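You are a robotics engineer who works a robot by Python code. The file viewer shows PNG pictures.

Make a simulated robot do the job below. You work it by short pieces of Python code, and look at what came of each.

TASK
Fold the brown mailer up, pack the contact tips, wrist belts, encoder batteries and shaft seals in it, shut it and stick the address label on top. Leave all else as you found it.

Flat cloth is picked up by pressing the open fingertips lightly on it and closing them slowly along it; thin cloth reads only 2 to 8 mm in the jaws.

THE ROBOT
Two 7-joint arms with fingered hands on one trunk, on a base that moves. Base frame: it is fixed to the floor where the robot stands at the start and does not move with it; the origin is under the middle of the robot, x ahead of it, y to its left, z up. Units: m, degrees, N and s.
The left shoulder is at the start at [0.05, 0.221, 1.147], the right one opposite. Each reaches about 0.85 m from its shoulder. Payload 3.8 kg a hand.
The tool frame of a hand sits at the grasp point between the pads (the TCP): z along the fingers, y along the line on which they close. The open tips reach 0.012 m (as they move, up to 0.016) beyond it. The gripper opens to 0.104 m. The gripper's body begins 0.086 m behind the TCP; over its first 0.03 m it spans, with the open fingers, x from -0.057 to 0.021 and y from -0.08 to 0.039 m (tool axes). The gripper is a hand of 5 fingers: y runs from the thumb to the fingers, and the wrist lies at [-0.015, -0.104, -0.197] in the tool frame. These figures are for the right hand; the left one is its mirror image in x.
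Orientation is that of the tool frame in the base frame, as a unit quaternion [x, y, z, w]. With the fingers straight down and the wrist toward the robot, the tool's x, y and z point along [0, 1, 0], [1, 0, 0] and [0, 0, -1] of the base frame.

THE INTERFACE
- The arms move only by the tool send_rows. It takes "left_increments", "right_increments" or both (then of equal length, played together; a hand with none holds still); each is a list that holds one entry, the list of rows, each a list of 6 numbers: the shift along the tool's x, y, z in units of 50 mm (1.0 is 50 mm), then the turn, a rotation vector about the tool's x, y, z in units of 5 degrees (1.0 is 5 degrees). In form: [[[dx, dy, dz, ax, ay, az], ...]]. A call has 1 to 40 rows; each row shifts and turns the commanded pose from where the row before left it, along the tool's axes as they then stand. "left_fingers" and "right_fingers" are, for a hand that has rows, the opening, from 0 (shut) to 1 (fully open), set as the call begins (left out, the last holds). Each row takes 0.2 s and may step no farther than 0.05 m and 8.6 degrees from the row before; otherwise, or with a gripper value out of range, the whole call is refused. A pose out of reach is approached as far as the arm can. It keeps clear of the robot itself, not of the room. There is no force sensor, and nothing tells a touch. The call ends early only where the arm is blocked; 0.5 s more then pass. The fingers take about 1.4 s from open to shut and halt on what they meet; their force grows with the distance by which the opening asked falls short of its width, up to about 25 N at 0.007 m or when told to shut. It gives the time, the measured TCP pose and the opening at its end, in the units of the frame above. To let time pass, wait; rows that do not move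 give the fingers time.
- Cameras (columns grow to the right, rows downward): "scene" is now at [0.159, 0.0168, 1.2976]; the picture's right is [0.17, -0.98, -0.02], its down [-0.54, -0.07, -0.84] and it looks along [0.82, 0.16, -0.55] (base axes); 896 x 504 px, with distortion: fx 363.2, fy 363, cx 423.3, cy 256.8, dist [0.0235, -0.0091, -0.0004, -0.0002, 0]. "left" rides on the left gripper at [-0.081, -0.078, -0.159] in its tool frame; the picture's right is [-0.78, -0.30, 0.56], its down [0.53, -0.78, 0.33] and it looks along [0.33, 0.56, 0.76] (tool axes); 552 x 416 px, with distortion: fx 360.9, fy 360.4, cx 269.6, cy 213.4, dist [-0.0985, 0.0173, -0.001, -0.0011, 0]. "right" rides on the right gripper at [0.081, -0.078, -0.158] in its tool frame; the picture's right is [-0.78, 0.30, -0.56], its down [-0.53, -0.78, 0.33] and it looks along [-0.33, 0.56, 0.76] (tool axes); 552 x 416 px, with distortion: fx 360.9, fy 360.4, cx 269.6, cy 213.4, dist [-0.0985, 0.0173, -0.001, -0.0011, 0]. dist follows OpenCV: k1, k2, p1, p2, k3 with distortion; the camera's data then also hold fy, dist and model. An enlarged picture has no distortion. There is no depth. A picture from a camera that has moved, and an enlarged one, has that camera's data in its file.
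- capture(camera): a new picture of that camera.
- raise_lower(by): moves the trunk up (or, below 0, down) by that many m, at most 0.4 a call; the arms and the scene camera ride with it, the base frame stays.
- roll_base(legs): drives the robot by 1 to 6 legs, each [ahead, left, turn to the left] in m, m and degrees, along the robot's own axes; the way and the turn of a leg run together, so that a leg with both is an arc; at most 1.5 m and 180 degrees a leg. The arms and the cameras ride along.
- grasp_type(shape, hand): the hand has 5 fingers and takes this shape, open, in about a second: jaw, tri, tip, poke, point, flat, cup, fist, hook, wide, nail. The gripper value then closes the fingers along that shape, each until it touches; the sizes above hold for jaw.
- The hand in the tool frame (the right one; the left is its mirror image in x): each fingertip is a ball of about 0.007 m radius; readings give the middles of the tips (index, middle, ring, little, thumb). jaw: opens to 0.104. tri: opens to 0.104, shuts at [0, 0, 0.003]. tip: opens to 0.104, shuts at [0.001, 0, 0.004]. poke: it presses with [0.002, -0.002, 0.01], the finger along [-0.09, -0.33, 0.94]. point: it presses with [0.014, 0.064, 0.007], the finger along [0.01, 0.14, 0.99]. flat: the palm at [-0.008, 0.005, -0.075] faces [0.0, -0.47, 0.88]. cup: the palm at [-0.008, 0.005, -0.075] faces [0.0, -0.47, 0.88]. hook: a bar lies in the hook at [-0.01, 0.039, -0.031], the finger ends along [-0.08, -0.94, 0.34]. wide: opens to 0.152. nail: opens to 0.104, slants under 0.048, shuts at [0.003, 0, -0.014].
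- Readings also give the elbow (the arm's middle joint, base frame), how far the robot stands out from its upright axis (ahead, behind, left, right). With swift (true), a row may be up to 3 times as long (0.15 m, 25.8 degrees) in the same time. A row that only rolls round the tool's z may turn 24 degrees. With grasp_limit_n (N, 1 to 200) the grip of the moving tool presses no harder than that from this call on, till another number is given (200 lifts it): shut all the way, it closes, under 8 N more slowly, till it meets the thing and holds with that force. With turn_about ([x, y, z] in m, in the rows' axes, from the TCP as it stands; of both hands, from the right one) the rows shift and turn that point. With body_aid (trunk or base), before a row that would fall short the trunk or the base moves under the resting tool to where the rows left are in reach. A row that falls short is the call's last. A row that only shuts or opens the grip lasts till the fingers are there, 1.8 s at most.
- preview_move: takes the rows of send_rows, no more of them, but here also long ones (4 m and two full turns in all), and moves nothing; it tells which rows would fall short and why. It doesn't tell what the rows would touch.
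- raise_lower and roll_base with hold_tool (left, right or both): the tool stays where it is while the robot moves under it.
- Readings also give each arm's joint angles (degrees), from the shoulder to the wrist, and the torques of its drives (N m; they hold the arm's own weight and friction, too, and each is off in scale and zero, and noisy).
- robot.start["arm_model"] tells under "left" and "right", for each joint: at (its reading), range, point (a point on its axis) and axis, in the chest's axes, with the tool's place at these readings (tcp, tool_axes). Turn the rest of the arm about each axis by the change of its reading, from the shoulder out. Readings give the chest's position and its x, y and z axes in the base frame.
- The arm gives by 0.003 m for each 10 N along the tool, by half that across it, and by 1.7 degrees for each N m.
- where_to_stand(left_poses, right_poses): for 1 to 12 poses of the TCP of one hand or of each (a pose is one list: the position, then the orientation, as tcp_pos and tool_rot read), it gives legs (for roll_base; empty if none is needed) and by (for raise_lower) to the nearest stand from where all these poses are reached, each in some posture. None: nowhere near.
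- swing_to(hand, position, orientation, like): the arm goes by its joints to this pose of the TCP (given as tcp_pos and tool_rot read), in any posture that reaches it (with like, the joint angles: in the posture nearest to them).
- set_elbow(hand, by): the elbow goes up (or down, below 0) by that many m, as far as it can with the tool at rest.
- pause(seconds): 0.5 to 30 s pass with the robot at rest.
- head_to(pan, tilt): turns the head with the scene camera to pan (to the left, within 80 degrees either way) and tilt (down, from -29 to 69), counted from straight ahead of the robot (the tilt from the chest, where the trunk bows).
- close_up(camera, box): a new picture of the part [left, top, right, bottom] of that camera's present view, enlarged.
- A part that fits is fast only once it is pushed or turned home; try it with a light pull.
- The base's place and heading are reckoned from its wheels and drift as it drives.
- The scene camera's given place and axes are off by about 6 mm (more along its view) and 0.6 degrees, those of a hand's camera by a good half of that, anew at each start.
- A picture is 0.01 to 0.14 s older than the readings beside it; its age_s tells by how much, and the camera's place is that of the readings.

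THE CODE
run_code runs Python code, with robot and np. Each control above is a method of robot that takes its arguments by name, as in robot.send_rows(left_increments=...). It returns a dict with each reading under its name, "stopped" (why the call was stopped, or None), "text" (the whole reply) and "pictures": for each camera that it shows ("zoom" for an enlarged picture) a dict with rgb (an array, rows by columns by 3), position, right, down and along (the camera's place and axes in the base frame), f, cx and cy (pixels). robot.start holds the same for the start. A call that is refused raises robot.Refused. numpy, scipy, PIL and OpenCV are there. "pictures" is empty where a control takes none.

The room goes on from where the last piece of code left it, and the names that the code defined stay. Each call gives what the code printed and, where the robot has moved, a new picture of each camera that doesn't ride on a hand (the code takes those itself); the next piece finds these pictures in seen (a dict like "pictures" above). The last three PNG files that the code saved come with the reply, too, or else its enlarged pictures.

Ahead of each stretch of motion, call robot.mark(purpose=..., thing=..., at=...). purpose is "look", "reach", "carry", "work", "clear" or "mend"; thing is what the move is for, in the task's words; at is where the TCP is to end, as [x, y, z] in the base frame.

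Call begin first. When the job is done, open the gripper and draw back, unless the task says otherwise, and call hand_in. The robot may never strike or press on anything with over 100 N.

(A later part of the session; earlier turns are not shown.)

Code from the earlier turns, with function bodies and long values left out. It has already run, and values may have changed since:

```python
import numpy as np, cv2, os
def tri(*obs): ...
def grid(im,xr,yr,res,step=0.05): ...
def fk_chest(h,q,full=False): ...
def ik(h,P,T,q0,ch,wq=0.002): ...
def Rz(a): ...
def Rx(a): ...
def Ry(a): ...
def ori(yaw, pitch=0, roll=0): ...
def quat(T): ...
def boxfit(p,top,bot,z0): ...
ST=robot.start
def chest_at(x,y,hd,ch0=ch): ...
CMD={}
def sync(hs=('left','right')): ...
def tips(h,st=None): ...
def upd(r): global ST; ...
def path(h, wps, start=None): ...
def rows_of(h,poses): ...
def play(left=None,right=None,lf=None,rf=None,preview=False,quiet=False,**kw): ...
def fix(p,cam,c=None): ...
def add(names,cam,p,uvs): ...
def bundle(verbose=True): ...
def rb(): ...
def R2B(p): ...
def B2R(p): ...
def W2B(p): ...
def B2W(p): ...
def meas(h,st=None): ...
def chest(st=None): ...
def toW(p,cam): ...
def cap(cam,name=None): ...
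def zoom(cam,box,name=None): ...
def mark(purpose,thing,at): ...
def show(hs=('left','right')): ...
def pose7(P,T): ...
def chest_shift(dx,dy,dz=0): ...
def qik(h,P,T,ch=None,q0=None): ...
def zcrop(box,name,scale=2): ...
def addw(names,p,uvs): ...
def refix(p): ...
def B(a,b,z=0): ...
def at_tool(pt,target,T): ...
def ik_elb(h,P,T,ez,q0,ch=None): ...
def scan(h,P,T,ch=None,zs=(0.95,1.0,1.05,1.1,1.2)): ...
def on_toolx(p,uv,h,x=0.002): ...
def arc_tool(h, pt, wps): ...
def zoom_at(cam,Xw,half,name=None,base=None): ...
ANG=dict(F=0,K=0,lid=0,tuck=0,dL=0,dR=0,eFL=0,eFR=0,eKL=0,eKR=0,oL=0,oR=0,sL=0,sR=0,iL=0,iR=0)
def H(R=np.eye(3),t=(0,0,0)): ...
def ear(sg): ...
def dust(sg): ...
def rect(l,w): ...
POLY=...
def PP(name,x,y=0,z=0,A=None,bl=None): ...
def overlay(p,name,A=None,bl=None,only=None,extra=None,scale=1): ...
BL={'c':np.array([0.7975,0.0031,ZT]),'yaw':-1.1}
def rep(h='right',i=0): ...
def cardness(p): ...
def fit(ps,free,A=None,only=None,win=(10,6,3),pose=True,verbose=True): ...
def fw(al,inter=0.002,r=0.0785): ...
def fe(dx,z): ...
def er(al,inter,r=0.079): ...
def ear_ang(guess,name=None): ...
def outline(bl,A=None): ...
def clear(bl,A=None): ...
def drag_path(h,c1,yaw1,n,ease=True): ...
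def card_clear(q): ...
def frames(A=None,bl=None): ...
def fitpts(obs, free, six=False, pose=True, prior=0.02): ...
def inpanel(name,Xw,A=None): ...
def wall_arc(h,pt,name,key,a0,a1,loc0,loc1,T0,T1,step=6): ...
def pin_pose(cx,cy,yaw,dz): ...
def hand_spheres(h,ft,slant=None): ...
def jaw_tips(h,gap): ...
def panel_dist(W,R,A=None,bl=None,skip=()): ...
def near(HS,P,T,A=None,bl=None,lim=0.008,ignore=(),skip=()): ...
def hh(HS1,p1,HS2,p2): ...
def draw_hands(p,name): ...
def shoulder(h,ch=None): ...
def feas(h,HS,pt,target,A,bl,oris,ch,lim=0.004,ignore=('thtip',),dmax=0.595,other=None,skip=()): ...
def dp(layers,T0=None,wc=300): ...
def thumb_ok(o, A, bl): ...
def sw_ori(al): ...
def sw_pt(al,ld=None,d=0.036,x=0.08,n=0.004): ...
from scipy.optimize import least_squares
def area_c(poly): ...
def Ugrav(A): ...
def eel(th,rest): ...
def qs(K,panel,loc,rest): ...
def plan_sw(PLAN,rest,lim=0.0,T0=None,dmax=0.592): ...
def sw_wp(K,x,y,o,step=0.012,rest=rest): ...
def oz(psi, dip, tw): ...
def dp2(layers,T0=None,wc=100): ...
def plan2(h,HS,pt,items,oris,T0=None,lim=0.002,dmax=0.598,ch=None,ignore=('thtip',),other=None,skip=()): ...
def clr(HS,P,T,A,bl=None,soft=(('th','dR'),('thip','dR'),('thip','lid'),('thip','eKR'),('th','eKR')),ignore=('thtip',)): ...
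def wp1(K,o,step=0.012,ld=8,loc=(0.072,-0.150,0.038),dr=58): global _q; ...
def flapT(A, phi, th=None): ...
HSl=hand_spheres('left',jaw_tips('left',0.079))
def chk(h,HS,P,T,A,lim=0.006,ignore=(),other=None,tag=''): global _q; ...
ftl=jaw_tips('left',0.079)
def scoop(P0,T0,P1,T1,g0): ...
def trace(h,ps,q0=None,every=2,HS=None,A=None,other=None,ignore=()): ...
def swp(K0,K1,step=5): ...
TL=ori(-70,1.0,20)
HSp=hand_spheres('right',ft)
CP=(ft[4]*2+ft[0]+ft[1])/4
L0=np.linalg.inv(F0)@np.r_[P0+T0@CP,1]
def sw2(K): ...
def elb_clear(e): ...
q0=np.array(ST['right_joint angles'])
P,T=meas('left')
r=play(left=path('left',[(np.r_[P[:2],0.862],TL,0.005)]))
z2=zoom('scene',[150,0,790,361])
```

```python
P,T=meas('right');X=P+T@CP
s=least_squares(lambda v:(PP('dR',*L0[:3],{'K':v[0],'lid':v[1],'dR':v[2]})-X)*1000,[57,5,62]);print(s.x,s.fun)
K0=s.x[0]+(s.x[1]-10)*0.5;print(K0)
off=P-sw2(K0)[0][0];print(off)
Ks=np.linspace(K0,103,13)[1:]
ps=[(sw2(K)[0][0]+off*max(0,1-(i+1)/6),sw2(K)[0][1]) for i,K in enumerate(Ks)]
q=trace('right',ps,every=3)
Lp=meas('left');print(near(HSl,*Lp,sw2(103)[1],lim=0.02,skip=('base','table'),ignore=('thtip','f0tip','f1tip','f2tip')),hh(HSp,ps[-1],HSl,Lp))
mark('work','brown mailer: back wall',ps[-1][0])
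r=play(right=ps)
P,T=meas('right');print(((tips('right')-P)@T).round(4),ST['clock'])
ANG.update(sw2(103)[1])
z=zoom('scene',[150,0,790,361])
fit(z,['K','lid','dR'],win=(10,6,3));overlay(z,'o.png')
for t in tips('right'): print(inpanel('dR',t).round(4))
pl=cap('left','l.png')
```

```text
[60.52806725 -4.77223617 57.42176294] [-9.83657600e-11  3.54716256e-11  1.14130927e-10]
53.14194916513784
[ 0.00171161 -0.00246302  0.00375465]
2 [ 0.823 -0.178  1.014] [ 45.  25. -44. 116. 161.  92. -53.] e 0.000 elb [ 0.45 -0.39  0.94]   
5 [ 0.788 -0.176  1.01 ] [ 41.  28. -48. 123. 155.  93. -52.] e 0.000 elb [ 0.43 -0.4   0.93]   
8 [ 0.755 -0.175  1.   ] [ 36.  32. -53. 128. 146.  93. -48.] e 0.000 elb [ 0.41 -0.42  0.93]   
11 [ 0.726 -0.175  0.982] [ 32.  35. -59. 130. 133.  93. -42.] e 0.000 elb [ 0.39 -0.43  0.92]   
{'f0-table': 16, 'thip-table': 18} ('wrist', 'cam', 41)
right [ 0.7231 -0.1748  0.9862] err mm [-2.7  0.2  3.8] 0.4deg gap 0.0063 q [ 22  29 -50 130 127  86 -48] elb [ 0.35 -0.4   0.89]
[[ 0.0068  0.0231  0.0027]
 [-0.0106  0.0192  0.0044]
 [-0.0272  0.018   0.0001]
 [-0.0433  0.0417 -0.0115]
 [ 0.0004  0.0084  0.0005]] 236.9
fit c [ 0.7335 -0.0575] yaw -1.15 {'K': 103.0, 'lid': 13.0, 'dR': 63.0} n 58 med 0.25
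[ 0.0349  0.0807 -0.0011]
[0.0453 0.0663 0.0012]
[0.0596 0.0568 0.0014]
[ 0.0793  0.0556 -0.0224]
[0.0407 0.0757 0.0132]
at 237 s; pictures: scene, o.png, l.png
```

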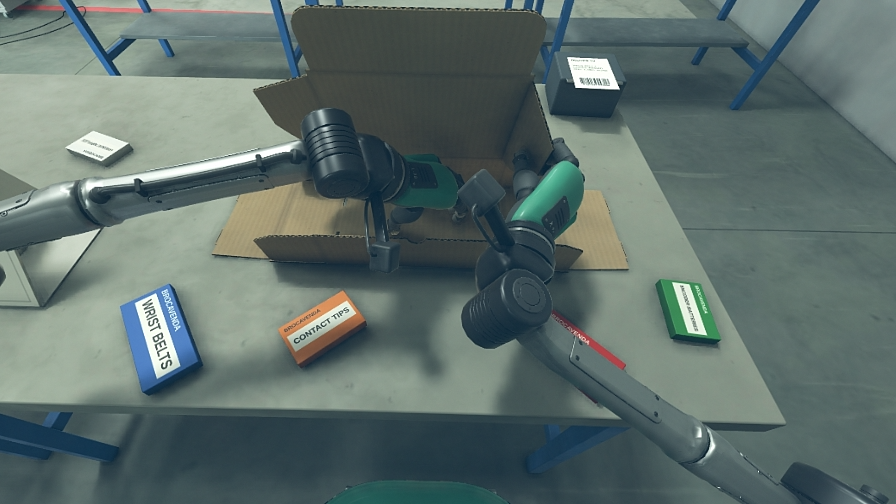

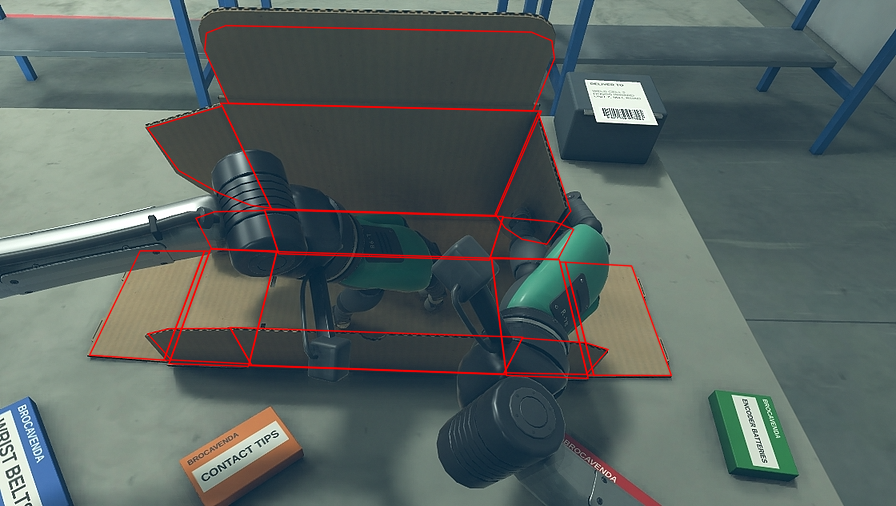

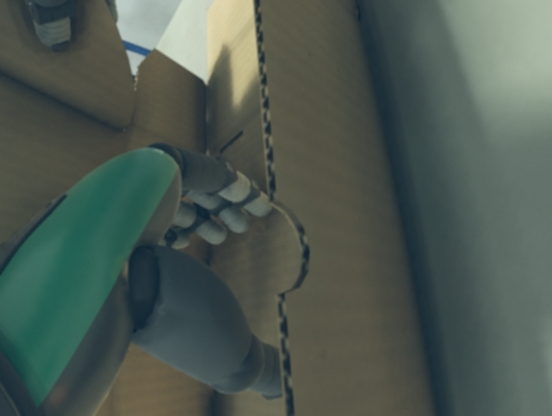

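```python
z=zoom('scene',[230,0,590,203],'z.png')
```

```text
at 237 s; pictures: z.png
```

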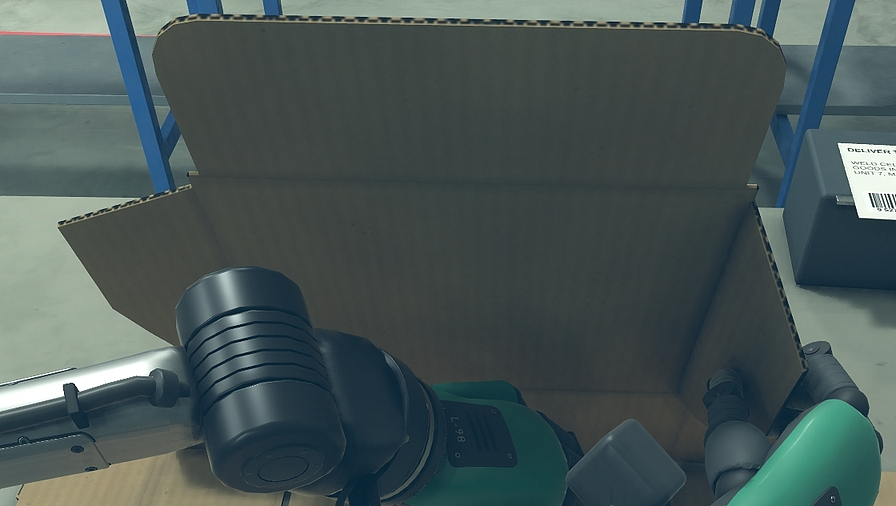

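```python
obs=[(z,'lid',0.164,0.118,(188,173)),(z,'lid',0.164,-0.118,(757,186)),(z,'dL',0.07,0.132,(58,224)),(z,'dL',0.07,0.07,(111,307)),(z,'tuck',0.07,0.092,(188,17)),(z,'tuck',0.07,-0.092,(757,28)),(z,'dR',0.07,0.132,(806,367)),(z,'lid',0.0,-0.118,(678,392))]
print(POLY['dL'])
fitpts(obs,['K','lid','tuck','dL','dR'],pose=False)
overlay(z,'o.png')
for t in tips('right'): print(inpanel('dR',t).round(4))
```

```text
[(0, -0.002), (0.02, -0.007), (0.045, -0.03), (0.07, -0.07), (0.07, -0.132), (0, -0.161)]
c [ 0.7335 -0.0575  0.86  ] ypr [-1.2 -0.   0. ] {'K': 93.9, 'lid': 23.9, 'tuck': -8.8, 'dL': -41.1, 'dR': 63.7} res [  8.1   2.9 251.8 127.1  20.2  18.8   2.1  24.9]
[0.0434 0.0858 0.0028]
[0.0543 0.0717 0.0051]
[0.0688 0.0626 0.0053]
[ 0.0883  0.0616 -0.0187]
[0.0495 0.0811 0.017 ]
at 237 s; pictures: o.png
```

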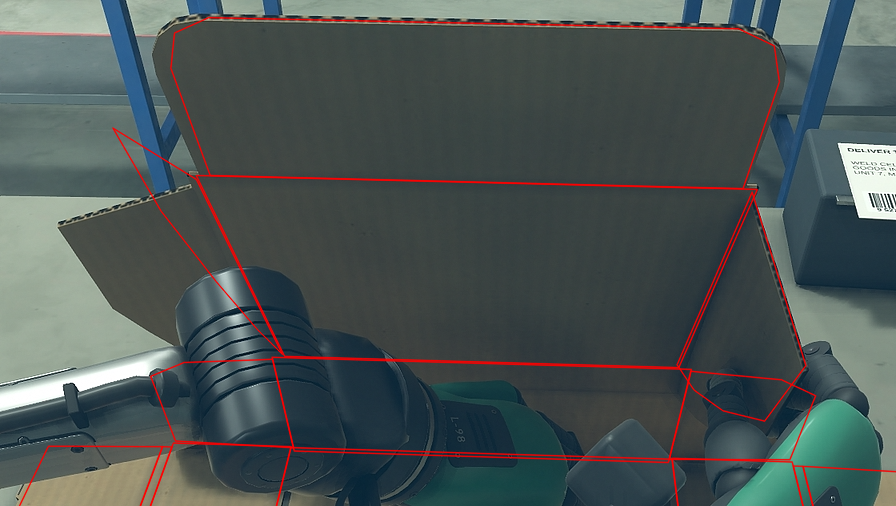

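```python
ANG.update(K=104,lid=10,tuck=0,dL=0,dR=63)
obs=[(z,'lid',0.164,0.118,(188,173)),(z,'lid',0.164,-0.118,(757,186)),(z,'dL',0.07,-0.132,(58,224)),(z,'dL',0.07,-0.07,(111,307)),(z,'dR',0.07,0.132,(806,367)),(z,'lid',0.0,-0.118,(678,392))]
fitpts(obs,['K','lid','dL','dR'],pose=False)
overlay(z,'o.png')
for t in tips('right'): print(inpanel('dR',t).round(4))
```

```text
c [ 0.7335 -0.0575  0.86  ] ypr [-1.1 -0.  -0. ] {'K': 107.7, 'lid': 4.4, 'dL': 1.0, 'dR': 66.9} res [3.3 3.2 1.9 3.7 0.5 2.1]
[ 0.0337  0.0776 -0.0039]
[ 0.0433  0.0626 -0.0027]
[ 0.057   0.0522 -0.0037]
[ 0.075   0.0505 -0.0288]
[0.0401 0.0718 0.0098]
at 237 s; pictures: o.png
```

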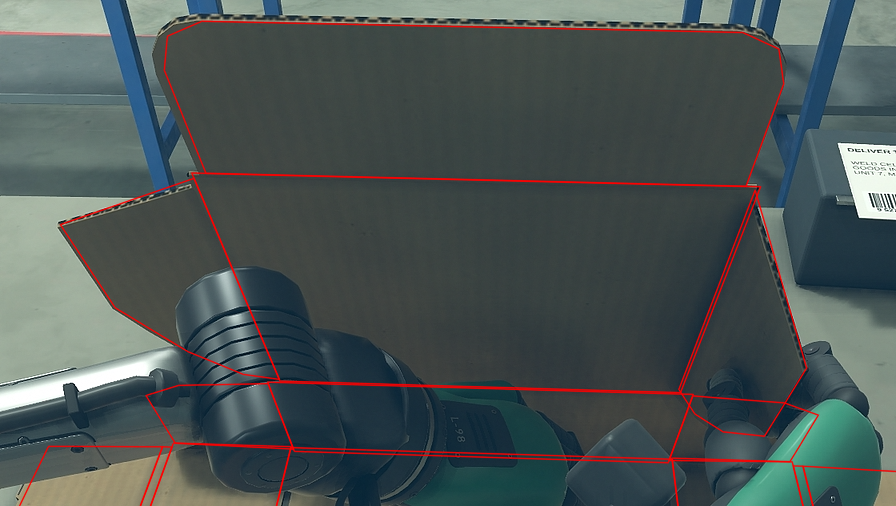

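```python
POLY['tuck']=[(0,-0.115),(0.05,-0.115),(0.064,-0.109),(0.07,-0.095),(0.07,0.095),(0.064,0.109),(0.05,0.115),(0,0.115)]
ANG.update(tuck=0,dL=0)
Lp=meas('left');print(inpanel('base',Lp[0]))
def mind(HS,P,T,A,skip=('base','table')):
    N,Q,R=HS;d=panel_dist(P+Q@T.T,R,A,None,skip);return min((round(v.min()*1000,1),k,N[v.argmin()]) for k,v in d.items() if k not in skip)
for K in (115,120,125,130,135): print(K,mind(HSl,*Lp,{'K':K,'lid':4}))
res=[]
for K in (133,):
 A={'K':K,'lid':3}
 for a in (-0.05,-0.04,-0.03,-0.02,-0.01,0):
  for b in (0.0,0.06):
    for yaw in (-110,-100,-90,-80,-70,-60):
      for roll in (20,25,30,35,40,45):
       for pitch in (0,15,30,45):
        T=ori(yaw,pitch,roll);zz=(ftl@T.T)[:,2]-np.array([.007,.007,.007,.007,.008]);P=B(a,b,0.003-zz.min())
        m=mind(HSl,P,T,A);res.append((m,a,b,yaw,pitch,roll))
for r_ in sorted(res,reverse=True)[:10]: print(r_)
print([r_ for r_ in sorted(res,reverse=True) if r_[4]==0][:6])
```

```text
[-0.01327478 -0.0065823   0.01279397]
115 (np.float64(8.9), 'lid', 'palm')
120 (np.float64(-2.8), 'lid', 'palm')
125 (np.float64(-21.4), 'tuck', 'wrist')
130 (np.float64(-45.4), 'tuck', 'wrist')
135 (np.float64(-31.7), 'lid', 'flange')
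((np.float64(-2.8), 'lid', 'palm'), -0.03, 0.06, -100, 15, 40)
((np.float64(-2.8), 'lid', 'palm'), -0.03, 0.0, -100, 15, 40)
((np.float64(-2.9), 'F', 'palm'), -0.01, 0.06, -90, 0, 45)
((np.float64(-4.3), 'lid', 'palm'), -0.02, 0.06, -90, 0, 40)
((np.float64(-4.3), 'dL', 'palm'), -0.04, 0.06, -100, 15, 35)
((np.float64(-4.3), 'F', 'palm'), -0.02, 0.06, -100, 15, 45)
((np.float64(-4.3), 'F', 'palm'), -0.02, 0.0, -100, 15, 45)
((np.float64(-4.7), 'lid', 'palm'), -0.02, 0.06, -80, 0, 40)
((np.float64(-4.8), 'lid', 'palm'), -0.01, 0.06, -80, 0, 45)
((np.float64(-4.8), 'lid', 'palm'), -0.01, 0.0, -80, 0, 45)
[((np.float64(-2.9), 'F', 'palm'), -0.01, 0.06, -90, 0, 45), ((np.float64(-4.3), 'lid', 'palm'), -0.02, 0.06, -90, 0, 40), ((np.float64(-4.7), 'lid', 'palm'), -0.02, 0.06, -80, 0, 40), ((np.float64(-4.8), 'lid', 'palm'), -0.01, 0.06, -80, 0, 45), ((np.float64(-4.8), 'lid', 'palm'), -0.01, 0.0, -80, 0, 45), ((np.float64(-5.4), 'tuck', 'wrist'), -0.03, 0.06, -80, 0, 35)]
at 237 s; pictures: none, as the robot has not moved
```

```python
P,T=meas('right');ft=(tips('right')-P)@T;HSp=hand_spheres('right',ft);CP=(ft[4]*2+ft[0]+ft[1])/4
Ac={'K':107.7,'lid':4.4,'dR':64};Fc=frames(Ac)['dR'];Rc=Fc[:3,:3].T@T;Lc=np.linalg.inv(Fc)@np.r_[P+T@CP,1];print(Lc)
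def sw3(K,dph,dth=0,ld=5):
    s=(K-107.7)/(133-107.7);A={'K':K,'lid':4.4+(ld-4.4)*s,'dR':64+dth*s};F=frames(A)['dR'];T=F[:3,:3]@Rz(dph*s)@Rc
    return ((F@Lc)[:3]-T@CP,T),A
Pl,Tl=meas('left');ftl=(tips('left')-Pl)@Tl;HSl=hand_spheres('left',ftl);CL=(ftl[0]+ftl[4])/2;XL=Pl+Tl@CL;print(inpanel('base',XL))
for yaw in (-70,-80,-88):
  for roll in (38,42,46):
    T2=ori(yaw,2,roll);P2=XL+[-0.003,0,0]-T2@CL;print(yaw,roll,near(HSl,P2,T2,{'K':133,'lid':4},lim=0.004,ignore=('thtip','f0tip')),((ftl[[0,1,4]]@T2.T+P2)[:,2]).round(4))
T2=ori(-84,2,44);P2=XL+[-0.003,0,0]-T2@CL
for dph in (0,10,20,30):
    _q=np.array(ST['right_joint angles'])
    for K in (120,133):
        (P,T),A=sw3(K,dph);chk('right',HSp,P,T,A,ignore=('thtip','f0tip','f1tip','f2tip'),other=(HSl,(P2,T2)),tag=(dph,K))
```

```text
[0.03914795 0.07095808 0.00522645 1.        ]
[-0.01404175 -0.00731609  0.00863154]
-70 38 {'palm-F': 1, 'th-F': -1, 'f3tip-K': 1, 'palm-lid': -12, 'f3-lid': -8, 'f3tip-lid': 1, 'wrist-tuck': -4} [0.8689 0.8793 0.8713]
-70 42 {'palm-F': -6, 'th-F': -6, 'f3tip-K': 3, 'palm-lid': -6, 'f3-lid': -4, 'f3tip-lid': 1} [0.8688 0.88   0.8715]
-70 46 {'palm-F': -13, 'th-F': -12, 'palm-lid': -1, 'f3-lid': 0, 'f3tip-lid': 2} [0.8686 0.8807 0.8717]
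-80 38 {'palm-F': 1, 'th-F': 2, 'flange-lid': -1, 'palm-lid': -9, 'f3-lid': -5, 'wrist-tuck': -13, 'flange-tuck': 0} [0.8689 0.8793 0.8713]
-80 42 {'palm-F': -6, 'th-F': -4, 'palm-lid': -3, 'f3-lid': -1, 'wrist-tuck': 1} [0.8688 0.88   0.8715]
-80 46 {'palm-F': -13, 'th-F': -10, 'palm-lid': 3, 'f3-lid': 3} [0.8686 0.8807 0.8717]
-88 38 {'palm-F': 2, 'wrist-lid': -6, 'flange-lid': -7, 'palm-lid': -8, 'f3-lid': -3, 'wrist-tuck': -22, 'flange-tuck': -4, 'wrist-dL': 2} [0.8689 0.8793 0.8713]
-88 42 {'palm-F': -6, 'th-F': -1, 'flange-lid': 4, 'palm-lid': -1, 'f3-lid': 2, 'wrist-tuck': -8} [0.8688 0.88   0.8715]
-88 46 {'flange-F': 3, 'palm-F': -13, 'th-F': -7} [0.8686 0.8807 0.8717]
(0, 120) [ 0.699 -0.174  0.963] {'th-F': 2, 'palm-eFR': -8, 'f3-eFR': 1, 'f0-dR': 1, 'f1-dR': 0, 'f2-dR': 2} dw 0.342 [ 18.  34. -57. 125. 109.  84. -29.] 0.000 [ 0.33 -0.42  0.9 ] ('th', 'palm', 47)
(0, 133) [ 0.679 -0.174  0.934] {'th-F': -13, 'f1-eFR': -8, 'f2-eFR': -10, 'f3-eFR': -3, 'f0-dR': 1, 'f1-dR': 0, 'f2-dR': 2, 'wrist-table': -58, 'flange-table': -27, 'palm-table': -10} dw 0.394 [ 18.  34. -64. 113.  92.  88. -11.] 0.000 [ 0.32 -0.42  0.9 ] ('thip', 'f0', 42)
(10, 120) [ 0.698 -0.174  0.963] {'palm-eFR': 0, 'f3-eFR': 2, 'f0-dR': 0, 'f1-dR': 0, 'f2-dR': 2} dw 0.333 [ 18.  33. -56. 127. 113.  85. -36.] 0.000 [ 0.33 -0.42  0.9 ] ('th', 'palm', 47)
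(10, 133) [ 0.678 -0.174  0.934] {'th-F': -13, 'f1-eFR': -2, 'f2-eFR': -9, 'f3-eFR': -8, 'palm-dR': 4, 'f0-dR': -1, 'f1-dR': 0, 'f2-dR': 2, 'wrist-table': -27, 'flange-table': -3} dw 0.370 [ 17.  33. -62. 118.  99.  88. -24.] 0.000 [ 0.32 -0.42  0.89] ('thip', 'f0', 42)
(20, 120) [ 0.698 -0.174  0.963] {'f3-eFR': 6, 'palm-dR': 5, 'f0-dR': -1, 'f1-dR': 0, 'f2-dR': 2} dw 0.326 [ 19.  31. -55. 128. 116.  87. -43.] 0.000 [ 0.33 -0.41  0.89] ('th', 'palm', 47)
(20, 133) [ 0.678 -0.174  0.934] {'th-F': -12, 'f2-eFR': -6, 'f3-eFR': -11, 'palm-dR': 0, 'f0-dR': -1, 'f1-dR': 0, 'f2-dR': 2, 'wrist-table': 4} dw 0.351 [ 16.  31. -60. 123. 106.  90. -37.] 0.000 [ 0.32 -0.41  0.89] ('th', 'palm', 41)
(30, 120) [ 0.698 -0.174  0.963] {'palm-dR': 1, 'f0-dR': -1, 'f1-dR': 0, 'f2-dR': 2} dw 0.320 [ 20.  29. -54. 129. 120.  90. -49.] 0.000 [ 0.34 -0.4   0.89] ('th', 'palm', 46)
(30, 133) [ 0.678 -0.174  0.934] {'th-F': -10, 'f2-eFR': 3, 'f3-eFR': -8, 'palm-dR': 0, 'f0-dR': -1, 'f1-dR': 0, 'f2-dR': 2} dw 0.338 [ 18.  28. -59. 125. 112.  94. -50.] 0.000 [ 0.33 -0.39  0.88] ('cam', 'wrist', 37)
at 237 s; pictures: none, as the robot has not moved
```

```python
T2=ori(-82,0.5,43);P2=XL+[-0.003,0,0]-T2@CL
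for K in (128,131,134):
    res=[]
    for dph in range(20,71,5):
        for rx in (-12,-6,0,6,12):
            for rz in (-12,-6,0,6,12):
                A={'K':K,'lid':4,'dR':62};F=frames(A)['dR'];T=F[:3,:3]@Rz(dph)@Rc@Rx(rx)@Rz(rz);P=(F@Lc)[:3]-T@CP
                N,Q,R=HSp;d=panel_dist(P+Q@T.T,R,A,None,())
                keep=np.array([not n.endswith('tip') or n=='f3tip' for n in N])
                m=min((round(v[keep].min()*1000+(4 if k=='dR' else 0),1),k,np.array(N)[keep][v[keep].argmin()]) for k,v in d.items())
                res.append((m[0]-0.1*(abs(rx)+abs(rz))-0.03*dph,m,dph,rx,rz,hh(HSp,(P,T),HSl,(P2,T2))[2]))
    print(K);[print('  ',x) for x in sorted(res,reverse=True)[:4]]
```

```text
128
   (np.float64(3.05), (np.float64(5.0), 'dR', np.str_('palm')), 25, 12, 0, 51)
   (np.float64(2.4999999999999996), (np.float64(4.6), 'dR', np.str_('palm')), 30, 12, 0, 50)
   (np.float64(2.4), (np.float64(3.3), 'dR', np.str_('f0')), 30, 0, 0, 28)
   (np.float64(2.3000000000000003), (np.float64(5.0), 'dR', np.str_('palm')), 30, 12, 6, 50)
131
   (np.float64(1.3499999999999999), (np.float64(3.6), 'eFR', np.str_('f3')), 35, 12, 0, 49)
   (np.float64(-0.09999999999999987), (np.float64(1.1), 'dR', np.str_('palm')), 40, 0, 0, 11)
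   (np.float64(-0.10000000000000009), (np.float64(2.9), 'dR', np.str_('palm')), 40, 12, 6, 47)
   (np.float64(-0.10000000000000031), (np.float64(2.3), 'dR', np.str_('palm')), 40, 12, 0, 48)
134
   (np.float64(-1.85), (np.float64(0.7), 'dR', np.str_('palm')), 45, 12, 0, 39)
   (np.float64(-4.1499999999999995), (np.float64(-1.0), 'F', np.str_('th')), 45, 12, -6, 38)
   (np.float64(-4.7), (np.float64(-2.3), 'eFR', np.str_('f3')), 40, 12, 0, 46)
   (np.float64(-4.75), (np.float64(-1.6), 'tuck', np.str_('cam')), 45, 12, 6, 43)
at 237 s; pictures: none, as the robot has not moved
```

```python
def sw3(K):
    s=(K-107.7)/(133-107.7);A={'K':K,'lid':4.4-0.4*s,'dR':64-2*s};F=frames(A)['dR'];T=F[:3,:3]@Rz(42*s)@Rc@Rx(10*s)
    return ((F@Lc)[:3]-T@CP,T),A
sync(['right'])
Pc_,Tc_=CMD['left'];Xc=Pc_+Tc_@CL
psL=arc_tool('left',CL,[(Xc+[-0.002,0.001,-0.003],T2,0.01,4)])
trace('left',psL,every=4)
psR=[CMD['right']]*2+[sw3(K)[0] for K in np.linspace(107.7,133,12)[1:]]
trace('right',psR,every=4)
mark('work','brown mailer: back wall',psR[-1][0])
r=play(left=psL,right=psR)
P,T=meas('right');print(((tips('right')-P)@T).round(4),ST['clock'])
ANG.update(sw3(133)[1])
z=zoom('scene',[150,60,790,421],'z.png')
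overlay(z,'o.png')
pl=cap('left','l.png')
```

```text
3 [ 0.716 -0.063  0.86 ] [ 74.  41. -85. 116.  36. -49.  -0.] e 0.000 elb [0.49 0.33 1.05]   card 0.194
6 [ 0.715 -0.062  0.859] [ 71.  43. -87. 119.  24. -47.  -2.] e 0.000 elb [0.48 0.34 1.04]   card 0.195
3 [ 0.713 -0.175  0.979] [ 21.  30. -50. 132. 129.  87. -52.] e 0.000 elb [ 0.34 -0.41  0.9 ]   
7 [ 0.695 -0.176  0.962] [ 20.  31. -51. 135. 131.  91. -60.] e 0.000 elb [ 0.34 -0.41  0.89]   
11 [ 0.679 -0.176  0.943] [ 20.  29. -53. 135. 132.  96. -66.] e 0.000 elb [ 0.34 -0.4   0.89]   
12 [ 0.676 -0.176  0.937] [ 20.  29. -53. 135. 132.  98. -68.] e 0.000 elb [ 0.34 -0.4   0.89]   
left [ 0.7151 -0.0655  0.8737] err mm [ 0.2 -3.1 14.6] 2.2deg gap 0.081 q [ 70  43 -85 121  22 -47   0] elb [0.48 0.34 1.04]
right [ 0.6766 -0.1744  0.9374] err mm [ 0.4  1.5 -0.1] 0.6deg gap 0.0075 q [ 20  29 -54 135 133  98 -68] elb [ 0.34 -0.4   0.89]
[[ 0.006   0.0228  0.0031]
 [-0.0116  0.0194  0.0039]
 [-0.0266  0.0183 -0.0008]
 [-0.0433  0.0417 -0.0115]
 [ 0.001   0.0088  0.0011]] 240.1
at 240 s; pictures: scene, z.png, o.png, l.png
```

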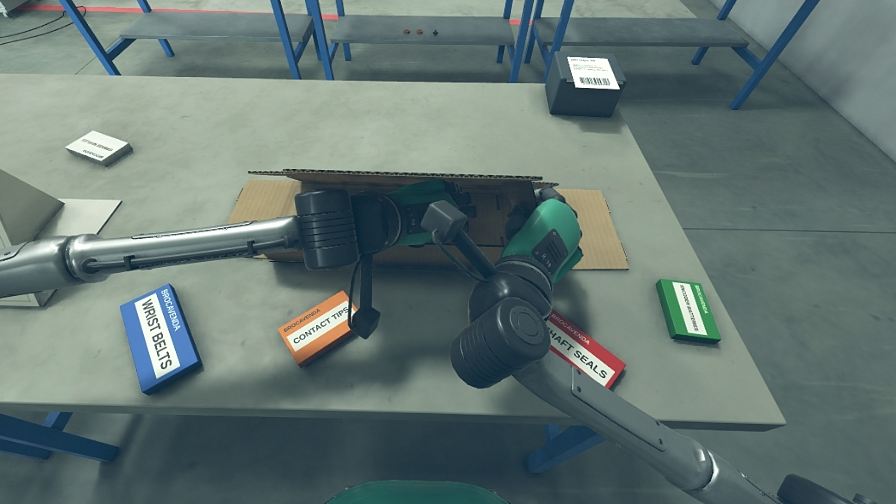

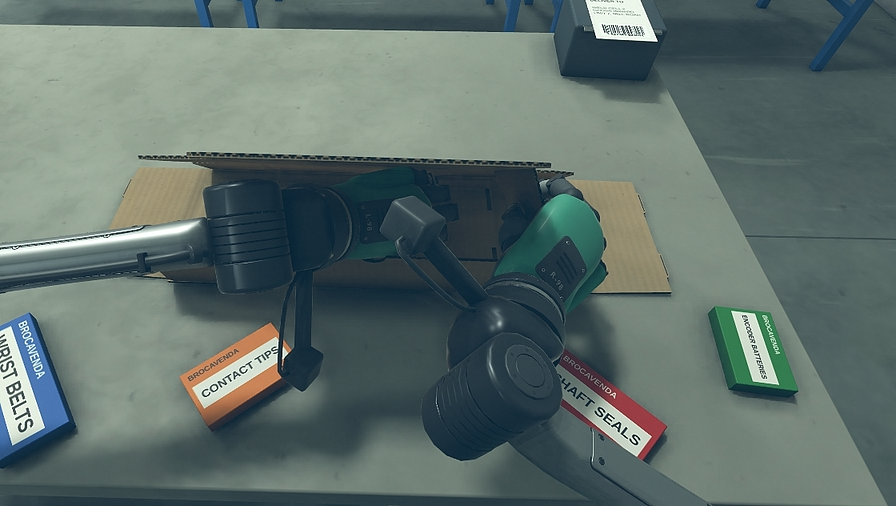

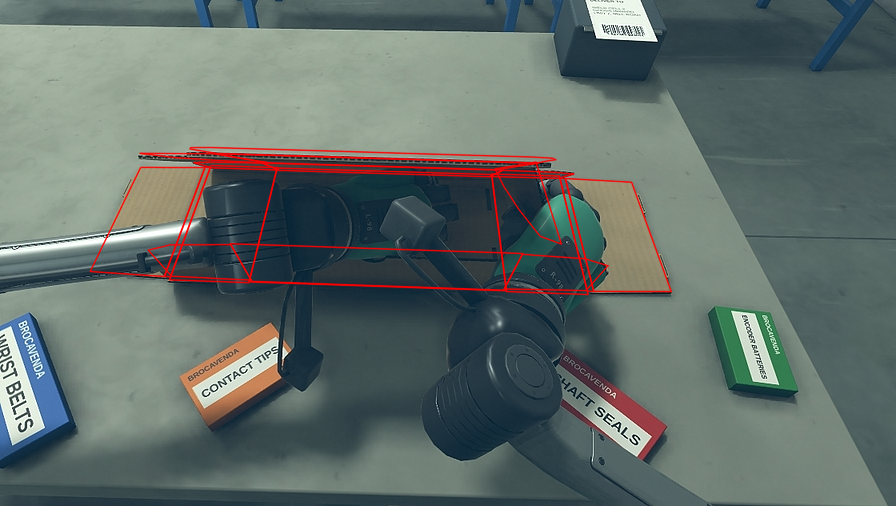

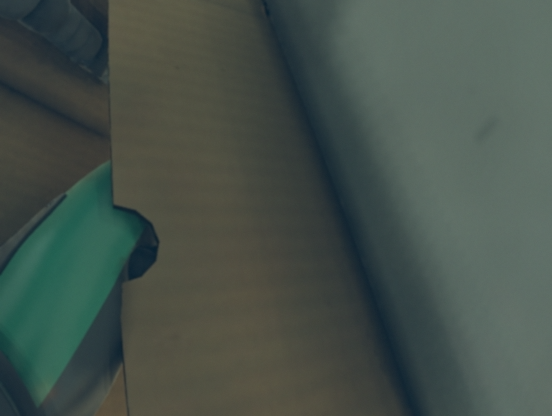

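```python
def sw4(K):
    s=(133-K)/(133-88);A={'K':K,'lid':4-3*s,'dR':62-20*s};F=frames(A)['dR'];T=F[:3,:3]@Rz(42-50*s)@Rc@Rx(10*(1-s))
    return ((F@Lc)[:3]-T@CP,T),A
psR=[sw4(K)[0] for K in np.linspace(133,88,10)[1:]]
_q=np.array(ST['right_joint angles'])
T3=ori(-84,1,20)
psL=[CMD['left']]*4+arc_tool('left',CL,[(Xc+[0.0,0.001,0.001],T3,0.01,4.8)])
print(len(psL),len(psR))
Lp3=(psL[-1][0]+[0,0,0.012],T3)
for K in (123,113,103,88):
    (P,T),A=sw4(K);chk('right',HSp,P,T,A,ignore=('thtip','f0tip','f1tip','f2tip'),other=(HSl,Lp3),tag=K)
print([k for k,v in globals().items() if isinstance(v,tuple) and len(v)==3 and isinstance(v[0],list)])
```

```text
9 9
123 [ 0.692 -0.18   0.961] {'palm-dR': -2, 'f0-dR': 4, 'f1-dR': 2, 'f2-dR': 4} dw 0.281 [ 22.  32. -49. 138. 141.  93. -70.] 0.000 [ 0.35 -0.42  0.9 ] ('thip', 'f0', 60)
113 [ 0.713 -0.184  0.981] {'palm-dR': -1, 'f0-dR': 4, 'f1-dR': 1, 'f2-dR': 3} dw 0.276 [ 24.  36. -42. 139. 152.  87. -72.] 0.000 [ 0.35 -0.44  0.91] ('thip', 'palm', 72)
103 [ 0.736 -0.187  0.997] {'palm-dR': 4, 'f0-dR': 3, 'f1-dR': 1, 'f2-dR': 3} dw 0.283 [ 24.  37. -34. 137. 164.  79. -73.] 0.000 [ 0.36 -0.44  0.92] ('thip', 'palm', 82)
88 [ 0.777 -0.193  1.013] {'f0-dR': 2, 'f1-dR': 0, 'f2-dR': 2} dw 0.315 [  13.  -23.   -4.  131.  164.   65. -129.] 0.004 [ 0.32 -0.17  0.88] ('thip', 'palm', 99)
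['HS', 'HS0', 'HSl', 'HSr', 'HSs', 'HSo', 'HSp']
at 240 s; pictures: none, as the robot has not moved
```

```python
def sw4(K):
    if K>=107.7: return sw3(K)
    s=(107.7-K)/(107.7-88);A={'K':K,'lid':4.4-3*s,'dR':64-6*s};F=frames(A)['dR'];T=F[:3,:3]@Rz(-18*s)@Rc
    return ((F@Lc)[:3]-T@CP,T),A
psR=[sw4(K)[0] for K in np.linspace(133,88,10)[1:]]
trace('right',psR,every=3)
mark('work','brown mailer: back wall',psR[-1][0])
r=play(left=psL,right=psR)
P,T=CMD['right']
rel=path('right',[(P+T@np.array([0,0.022,0]),T,0.006),(P+T@np.array([0,0.03,-0.02]),T,0.01),(P+T@np.array([0.0,0.045,-0.06]),T,0.02)])
trace('right',rel,every=4)
mark('clear','brown mailer: dust flap',rel[-1][0])
r=play(right=rel,rf=0.45)
ANG.update(K=84,lid=0,dR=40)
z=zoom('scene',[150,0,790,361],'z.png')
fit(z,['K','lid','dR','F'],win=(14,8,3));overlay(z,'o.png')
```

```text
2 [ 0.701 -0.175  0.969] [ 21.  31. -51. 134. 131.  90. -57.] e 0.000 elb [ 0.34 -0.41  0.9 ]   
5 [ 0.734 -0.176  0.994] [ 24.  30. -47. 131. 134.  84. -49.] e 0.000 elb [ 0.36 -0.41  0.9 ]   
8 [ 0.774 -0.18   1.012] [ 29.  30. -39. 129. 153.  79. -53.] e 0.000 elb [ 0.38 -0.41  0.91]   
left [ 0.7213 -0.0644  0.8772] err mm [ 2.7 -2.2 14.2] 1.7deg gap 0.0779 q [ 82  41 -86 108  69 -44 -20] elb [0.5  0.33 1.08]
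right [ 0.7751 -0.1814  1.0103] err mm [ 0.7 -1.  -1.9] 0.9deg gap 0.0075 q [ 28  30 -38 129 153  79 -54] elb [ 0.38 -0.41  0.91]
3 [ 0.785 -0.2    1.015] [ 28.  32. -36. 128. 155.  77. -54.] e 0.000 elb [ 0.38 -0.42  0.91]   
7 [ 0.762 -0.224  1.029] [ 24.  37. -31. 135. 159.  78. -54.] e 0.000 elb [ 0.36 -0.45  0.92]   
9 [ 0.745 -0.244  1.04 ] [ 21.  41. -26. 140. 163.  78. -54.] e 0.000 elb [ 0.34 -0.47  0.93]   
right [ 0.7445 -0.2428  1.0375] err mm [-0.   0.7 -2.2] 0.8deg gap 0.0479 q [ 22  42 -26 140 164  78 -54] elb [ 0.35 -0.47  0.93]
fit c [ 0.7332 -0.0546] yaw -1.14 {'K': 84.0, 'lid': 0.0, 'dR': 40.0, 'F': 74.0} n 86 med 0.52
at 245 s; pictures: scene, z.png, o.png
```

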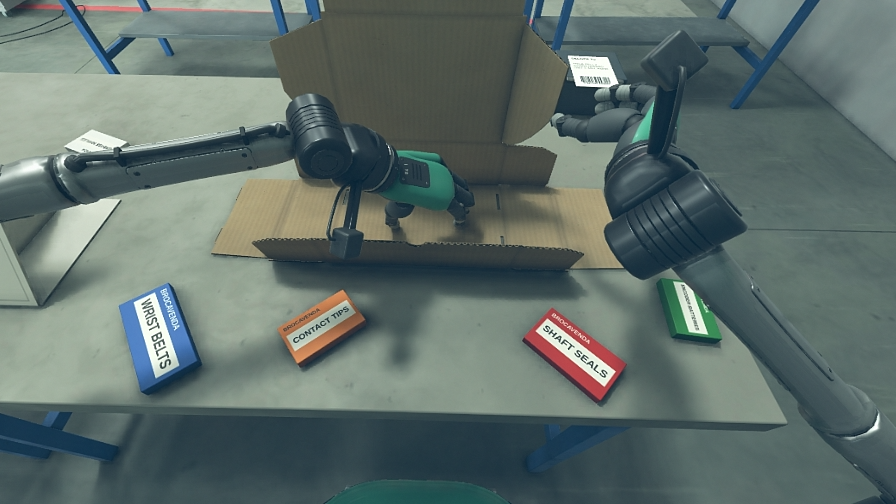

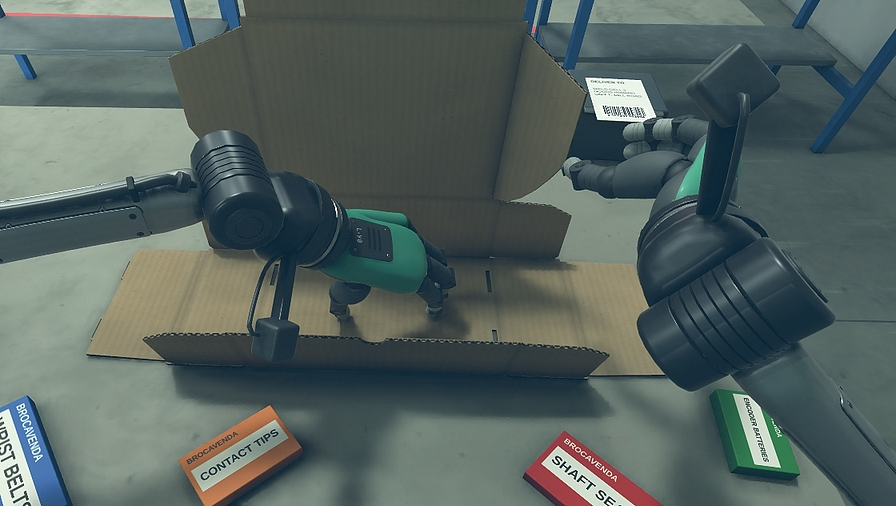

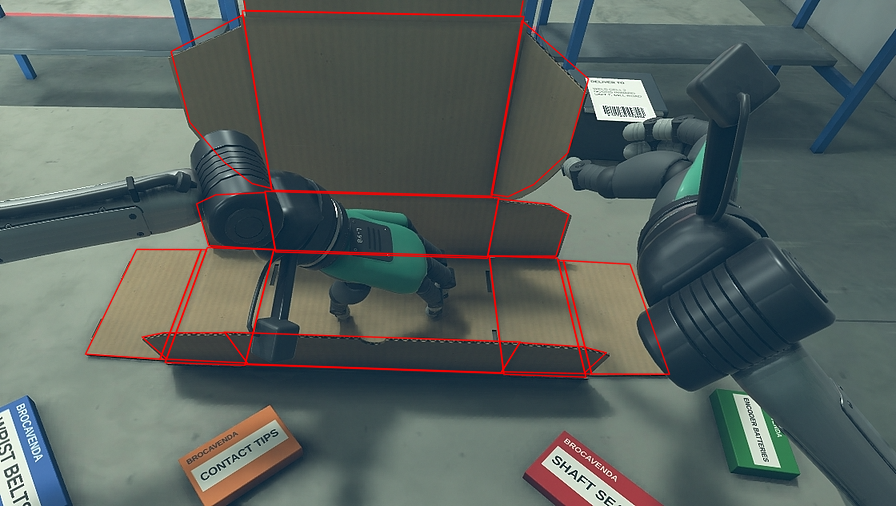

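```python
obs=[(z,'dL',0.07,-0.132,(168,56)),(z,'dL',0.07,-0.07,(189,124)),(z,'dR',0.07,0.132,(586,93)),(z,'dR',0.07,0.07,(561,168)),(z,'eKR',0.079,0.061,(571,215)),(z,'eKR',0.055,0.0726,(551,204)),(z,'lid',0,-0.118,(494,200)),(z,'dR',0,0.161,(527,31)),(z,'dL',0,-0.161,(243,25))]
fitpts(obs,['K','lid','dR'],pose=False)
print(POLY['eFR'],POLY['eFL'],POLY['eKL'],POLY['F'],POLY['oL'])
for k in ('eFR','eKR','eFL','eKL','F','oR','oL'): print(k,frames({'F':90,'K':90},{'c':np.zeros(3),'yaw':0})[k][:3].round(4).tolist())
print(tips('left'))
```

```text
c [ 0.7332 -0.0546  0.86  ] ypr [-1.1 -0.   0. ] {'K': 86.4, 'lid': 2.7, 'dR': 47.1} res [2.8 3.3 2.3 3.  2.3 2.2 3.4 4.8 6.2]
[(0, -0.003), (0.079, -0.006), (0.079, -0.061), (0.055, -0.0726), (0, -0.077)] [(0, 0.003), (0.079, 0.006), (0.079, 0.061), (0.055, 0.0726), (0, 0.077)] [(0, -0.003), (0.079, -0.006), (0.079, -0.061), (0.055, -0.0726), (0, -0.077)] [(0, -0.1257), (0.0785, -0.1257), (0.0785, 0.1257), (0, 0.1257)] [(0, -0.0855), (0.08, -0.0855), (0.08, 0.0855), (0, 0.0855)]
eFR [[-0.0, 0.0, 1.0, -0.0845], [-1.0, -0.0, -0.0, -0.1257], [0.0, -1.0, 0.0, 0.0015]]
eKR [[0.0, 0.0, -1.0, 0.0845], [-1.0, 0.0, 0.0, -0.1257], [0.0, 1.0, 0.0, 0.0015]]
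eFL [[0.0, -0.0, 1.0, -0.0845], [1.0, -0.0, -0.0, 0.1257], [0.0, 1.0, 0.0, 0.0015]]
eKL [[0.0, -0.0, -1.0, 0.0845], [1.0, 0.0, 0.0, 0.1257], [0.0, -1.0, 0.0, 0.0015]]
F [[-0.0, -0.0, 1.0, -0.0845], [0.0, -1.0, -0.0, 0.0], [1.0, 0.0, 0.0, 0.0015]]
oR [[0.0, 1.0, 0.0, 0.0], [-1.0, 0.0, 0.0, -0.128], [0.0, 0.0, 1.0, 0.0015]]
oL [[0.0, -1.0, 0.0, 0.0], [1.0, 0.0, 0.0, 0.128], [0.0, 0.0, 1.0, 0.0015]]
[[ 0.71872413 -0.11175151  0.87033931]
 [ 0.73470285 -0.11102142  0.87561921]
 [ 0.74860988 -0.10919134  0.8863386 ]
 [ 0.7582896  -0.1085578   0.90431391]
 [ 0.71510739 -0.01839347  0.87161789]]
at 245 s; pictures: none, as the robot has not moved
```

```python
ANG.update(K=86,lid=2,dR=45,F=74)
Pl,Tl=meas('left');ftl=(tips('left')-Pl)@Tl;HSl=hand_spheres('left',ftl);CL=(ftl[0]+ftl[4])/2
res=[]
for a in (0.01,0.02,0.03):
  for yaw in (-100,-90,-80,-70):
    for roll in (5,10,15,20):
        T=ori(yaw,0.5,roll);P=B(a,0.025,0.0105)-T@CL
        res.append((min(mind(HSl,P,T,{'F':135}),mind(HSl,P,T,{'F':74})),a,yaw,roll))
for r_ in sorted(res,reverse=True)[:6]: print(r_)
```

```text
((np.float64(18.9), 'F', 'f0'), 0.01, -90, 5)
((np.float64(17.5), 'F', 'f0'), 0.02, -90, 15)
((np.float64(16.7), 'K', 'f3tip'), 0.03, -100, 15)
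((np.float64(16.5), 'F', 'f0'), 0.02, -100, 10)
((np.float64(15.3), 'K', 'f3tip'), 0.02, -90, 10)
((np.float64(15.3), 'F', 'f0'), 0.03, -100, 20)
at 245 s; pictures: none, as the robot has not moved
```

```python
T4=ori(-88,0.5,14);X4=B(0.022,0.025,0.0105);P4=X4-T4@CL
OL=(P4+HSl[1]@T4.T,HSl[2])
OR3=[((p,d,t),oz(p,d,t)) for p in range(-20,131,10) for d in range(10,81,10) for t in range(-45,136,15)]
def tryplan(h,g,fi,items,oris,T0,other,lim=0.004,dmin=0.285,verbose=True,ft=None,ch=None):
    ft=jaw_tips(h,g) if ft is None else ft;HS=hand_spheres(h,ft);pt=ft[fi];ign=(['f0tip','f1tip','f2tip','f3tip','thtip'][fi],)
    layers=[];shd=shoulder(h,ch)
    for A,X in items:
        L=feas(h,HS,pt,X,A,BL,oris,ch or chest(),lim=-0.003,ignore=ign,other=other)
        L=[l for l in L if np.linalg.norm(X+l[0][1]@(HS[1][0]-pt)-shd)>dmin]
        if not L: print('  g',g,'fi',fi,'none at',A);return None
        b=max(l[1] for l in L);layers.append([l for l in L if l[1]>min(lim,b-0.001)])
    o=dp2(layers,T0,wc=30)
    print('  g',g,'fi',fi,[(l[0][0],int(round(l[1]*1000))) for l in o],[len(L) for L in layers])
    return o
def ear_items(e,angs,r=0.058,h=0.052,off=0.009,A0={}):
    sg=np.sign(POLY[e][2][1]);return [({**A0,e:t},PP(e,r,sg*h,-off,{**A0,e:t})) for t in angs]
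Tn=meas('right')[1]
print('eKR')
for g in (0.003,0.05,0.1):
    for fi in (0,1,4): tryplan('right',g,fi,ear_items('eKR',(0,30,60,90,120)),OR3,Tn,OL)
print('F')
itF=[({'F':t,'eKR':78},PP('F',0.066,0.095,-0.0095,{'F':t})) for t in (74,90,110,135)];print(itF[0][1])
for g in (0.003,0.05,0.1):
    for fi in (0,4): tryplan('right',g,fi,itF,OR3,None,OL)
print('eFR')
for g in (0.003,0.05,0.1):
    for fi in (0,4): tryplan('right',g,fi,ear_items('eFR',(0,30,60,90,120),A0={'F':87,'eKR':78}),OR3,None,OL)
```

```text
eKR
  g 0.003 fi 0 [((80, 40, 90), 0), ((90, 40, 30), 4), ((80, 30, 30), 6), ((70, 30, 30), 7), ((60, 30, 30), 4)] [2, 6, 36, 76, 52]
  g 0.003 fi 1 [((80, 30, 90), -1), ((60, 30, 90), -1), ((30, 30, 90), 0), ((110, 20, 45), 1), ((90, 20, 60), 1)] [25, 19, 12, 8, 9]
  g 0.003 fi 4 [((50, 40, 60), 1), ((130, 30, 105), 4), ((100, 30, 105), 4), ((70, 30, 105), 5), ((40, 30, 105), 5)] [41, 1, 10, 11, 8]
  g 0.05 fi 0 [((80, 30, 75), 5), ((80, 30, 75), 8), ((80, 30, 75), 10), ((80, 30, 75), 9), ((80, 30, 75), 6)] [87, 195, 262, 294, 137]
  g 0.05 fi 1 [((80, 30, 90), 1), ((80, 20, 105), 2), ((70, 10, 105), 1), ((60, 10, 120), 2), ((40, 10, 135), 2)] [14, 13, 11, 8, 8]
  g 0.05 fi 4 [((50, 20, 75), 1), ((120, 30, 90), 5), ((100, 30, 90), 8), ((70, 30, 90), 8), ((50, 30, 90), 8)] [36, 7, 57, 83, 63]
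  g 0.1 fi 0 [((110, 30, 90), 4), ((110, 30, 90), 8), ((110, 30, 90), 9), ((110, 30, 90), 8), ((110, 30, 90), 5)] [10, 77, 161, 194, 179]
  g 0.1 fi 1 [((110, 20, 105), 1), ((90, 10, 105), 2), ((70, 10, 105), 1), ((60, 10, 120), 2), ((40, 10, 135), 2)] [10, 14, 11, 6, 3]
  g 0.1 fi 4 [((30, 20, 60), 0), ((90, 10, 75), 4), ((90, 10, 75), 14), ((90, 10, 75), 19), ((90, 10, 75), 18)] [17, 49, 162, 202, 121]
F
[ 0.6194859  -0.14731677  0.92230698]
  g 0.003 fi 0 [((10, 50, 105), 4), ((10, 50, 105), 5), ((30, 50, 120), 7), ((30, 50, 120), 4)] [36, 65, 91, 102]
  g 0.003 fi 4 [((-20, 20, 105), 4), ((-20, 30, 105), 5), ((-20, 40, 105), 5), ((-20, 50, 105), 4)] [9, 18, 24, 49]
  g 0.05 fi 0 [((-10, 70, 135), 7), ((-10, 70, 135), 10), ((-10, 70, 135), 8), ((-10, 70, 135), 5)] [92, 118, 135, 115]
  g 0.05 fi 4 [((-20, 30, -15), 19), ((-20, 30, -15), 20), ((-20, 30, -15), 18), ((-20, 30, -15), 12)] [266, 469, 571, 471]
  g 0.1 fi 0 [((30, 50, 120), 4), ((30, 50, 120), 8), ((30, 50, 120), 11), ((30, 50, 120), 4)] [104, 150, 169, 109]
  g 0.1 fi 4 [((-20, 20, -30), 18), ((-20, 20, -30), 20), ((-20, 20, -30), 19), ((-20, 20, -30), 15)] [203, 430, 594, 575]
eFR
  g 0.003 fi 0 [((-10, 30, 15), 4), ((0, 30, 15), 4), ((20, 30, 15), 4), ((40, 30, 15), 4), ((60, 30, 15), 4)] [18, 15, 53, 62, 5]
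  g 0.003 fi 4 [((-20, 10, 90), 4), ((0, 10, 90), 5), ((30, 10, 90), 5), ((60, 10, 90), 5), ((80, 10, 90), 0)] [7, 5, 3, 12, 7]
  g 0.05 fi 0 [((10, 20, 75), 6), ((30, 20, 60), 6), ((50, 30, 60), 9), ((60, 40, 45), 7), ((80, 50, 45), 3)] [54, 63, 100, 103, 8]
  g 0.05 fi 4 [((50, 30, -15), 9), ((50, 30, -15), 17), ((50, 30, -15), 20), ((50, 30, -15), 17), ((50, 30, -15), 9)] [409, 638, 557, 364, 208]
  g 0.1 fi 0 [((10, 20, 75), 6), ((20, 20, 75), 7), ((30, 20, 75), 8), ((40, 20, 75), 8), ((50, 20, 75), 5)] [61, 55, 116, 166, 127]
  g 0.1 fi 4 [((60, 20, 0), 8), ((60, 20, 0), 16), ((60, 20, 0), 19), ((60, 20, 0), 17), ((60, 20, 0), 9)] [291, 580, 547, 294, 133]
at 245 s; pictures: none, as the robot has not moved
```

```python
mark('reach','brown mailer: ears',meas('right')[0])
r=upd(robot.raise_lower(by=0.12,hold_tool='both'));print(r['stopped'])
print(chest(),shoulder('left'),shoulder('right'))
show()
z=zoom('scene',[150,40,790,401],'z.png')
overlay(z,'o.png')
```

```text
None
(array([ 0.19583957, -0.06125277,  1.2745    ]), array([[ 9.99480328e-01,  2.24430567e-03,  3.15743424e-02],
       [-2.20333642e-03,  9.99978646e-01, -3.88460771e-04],
       [-3.16000000e-02,  3.00000000e-04,  9.99500000e-01]])) [0.23602147 0.15975496 1.27351171] [ 0.23502904 -0.2824356   1.27337905]
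left [ 0.7193 -0.0649  0.8745] err mm [ 0.7 -2.6 11.5] 0.8deg gap 0.0811 q [ 68  33 -94  90  68 -31 -29] elb [0.48 0.29 1.16]
right [ 0.7443 -0.2439  1.0365] err mm [-0.2 -0.4 -3.2] 0.8deg gap 0.0477 q [  8  40 -34 123 147  62 -38] elb [ 0.29 -0.46  1.04]
at 248 s; pictures: scene, z.png, o.png
```

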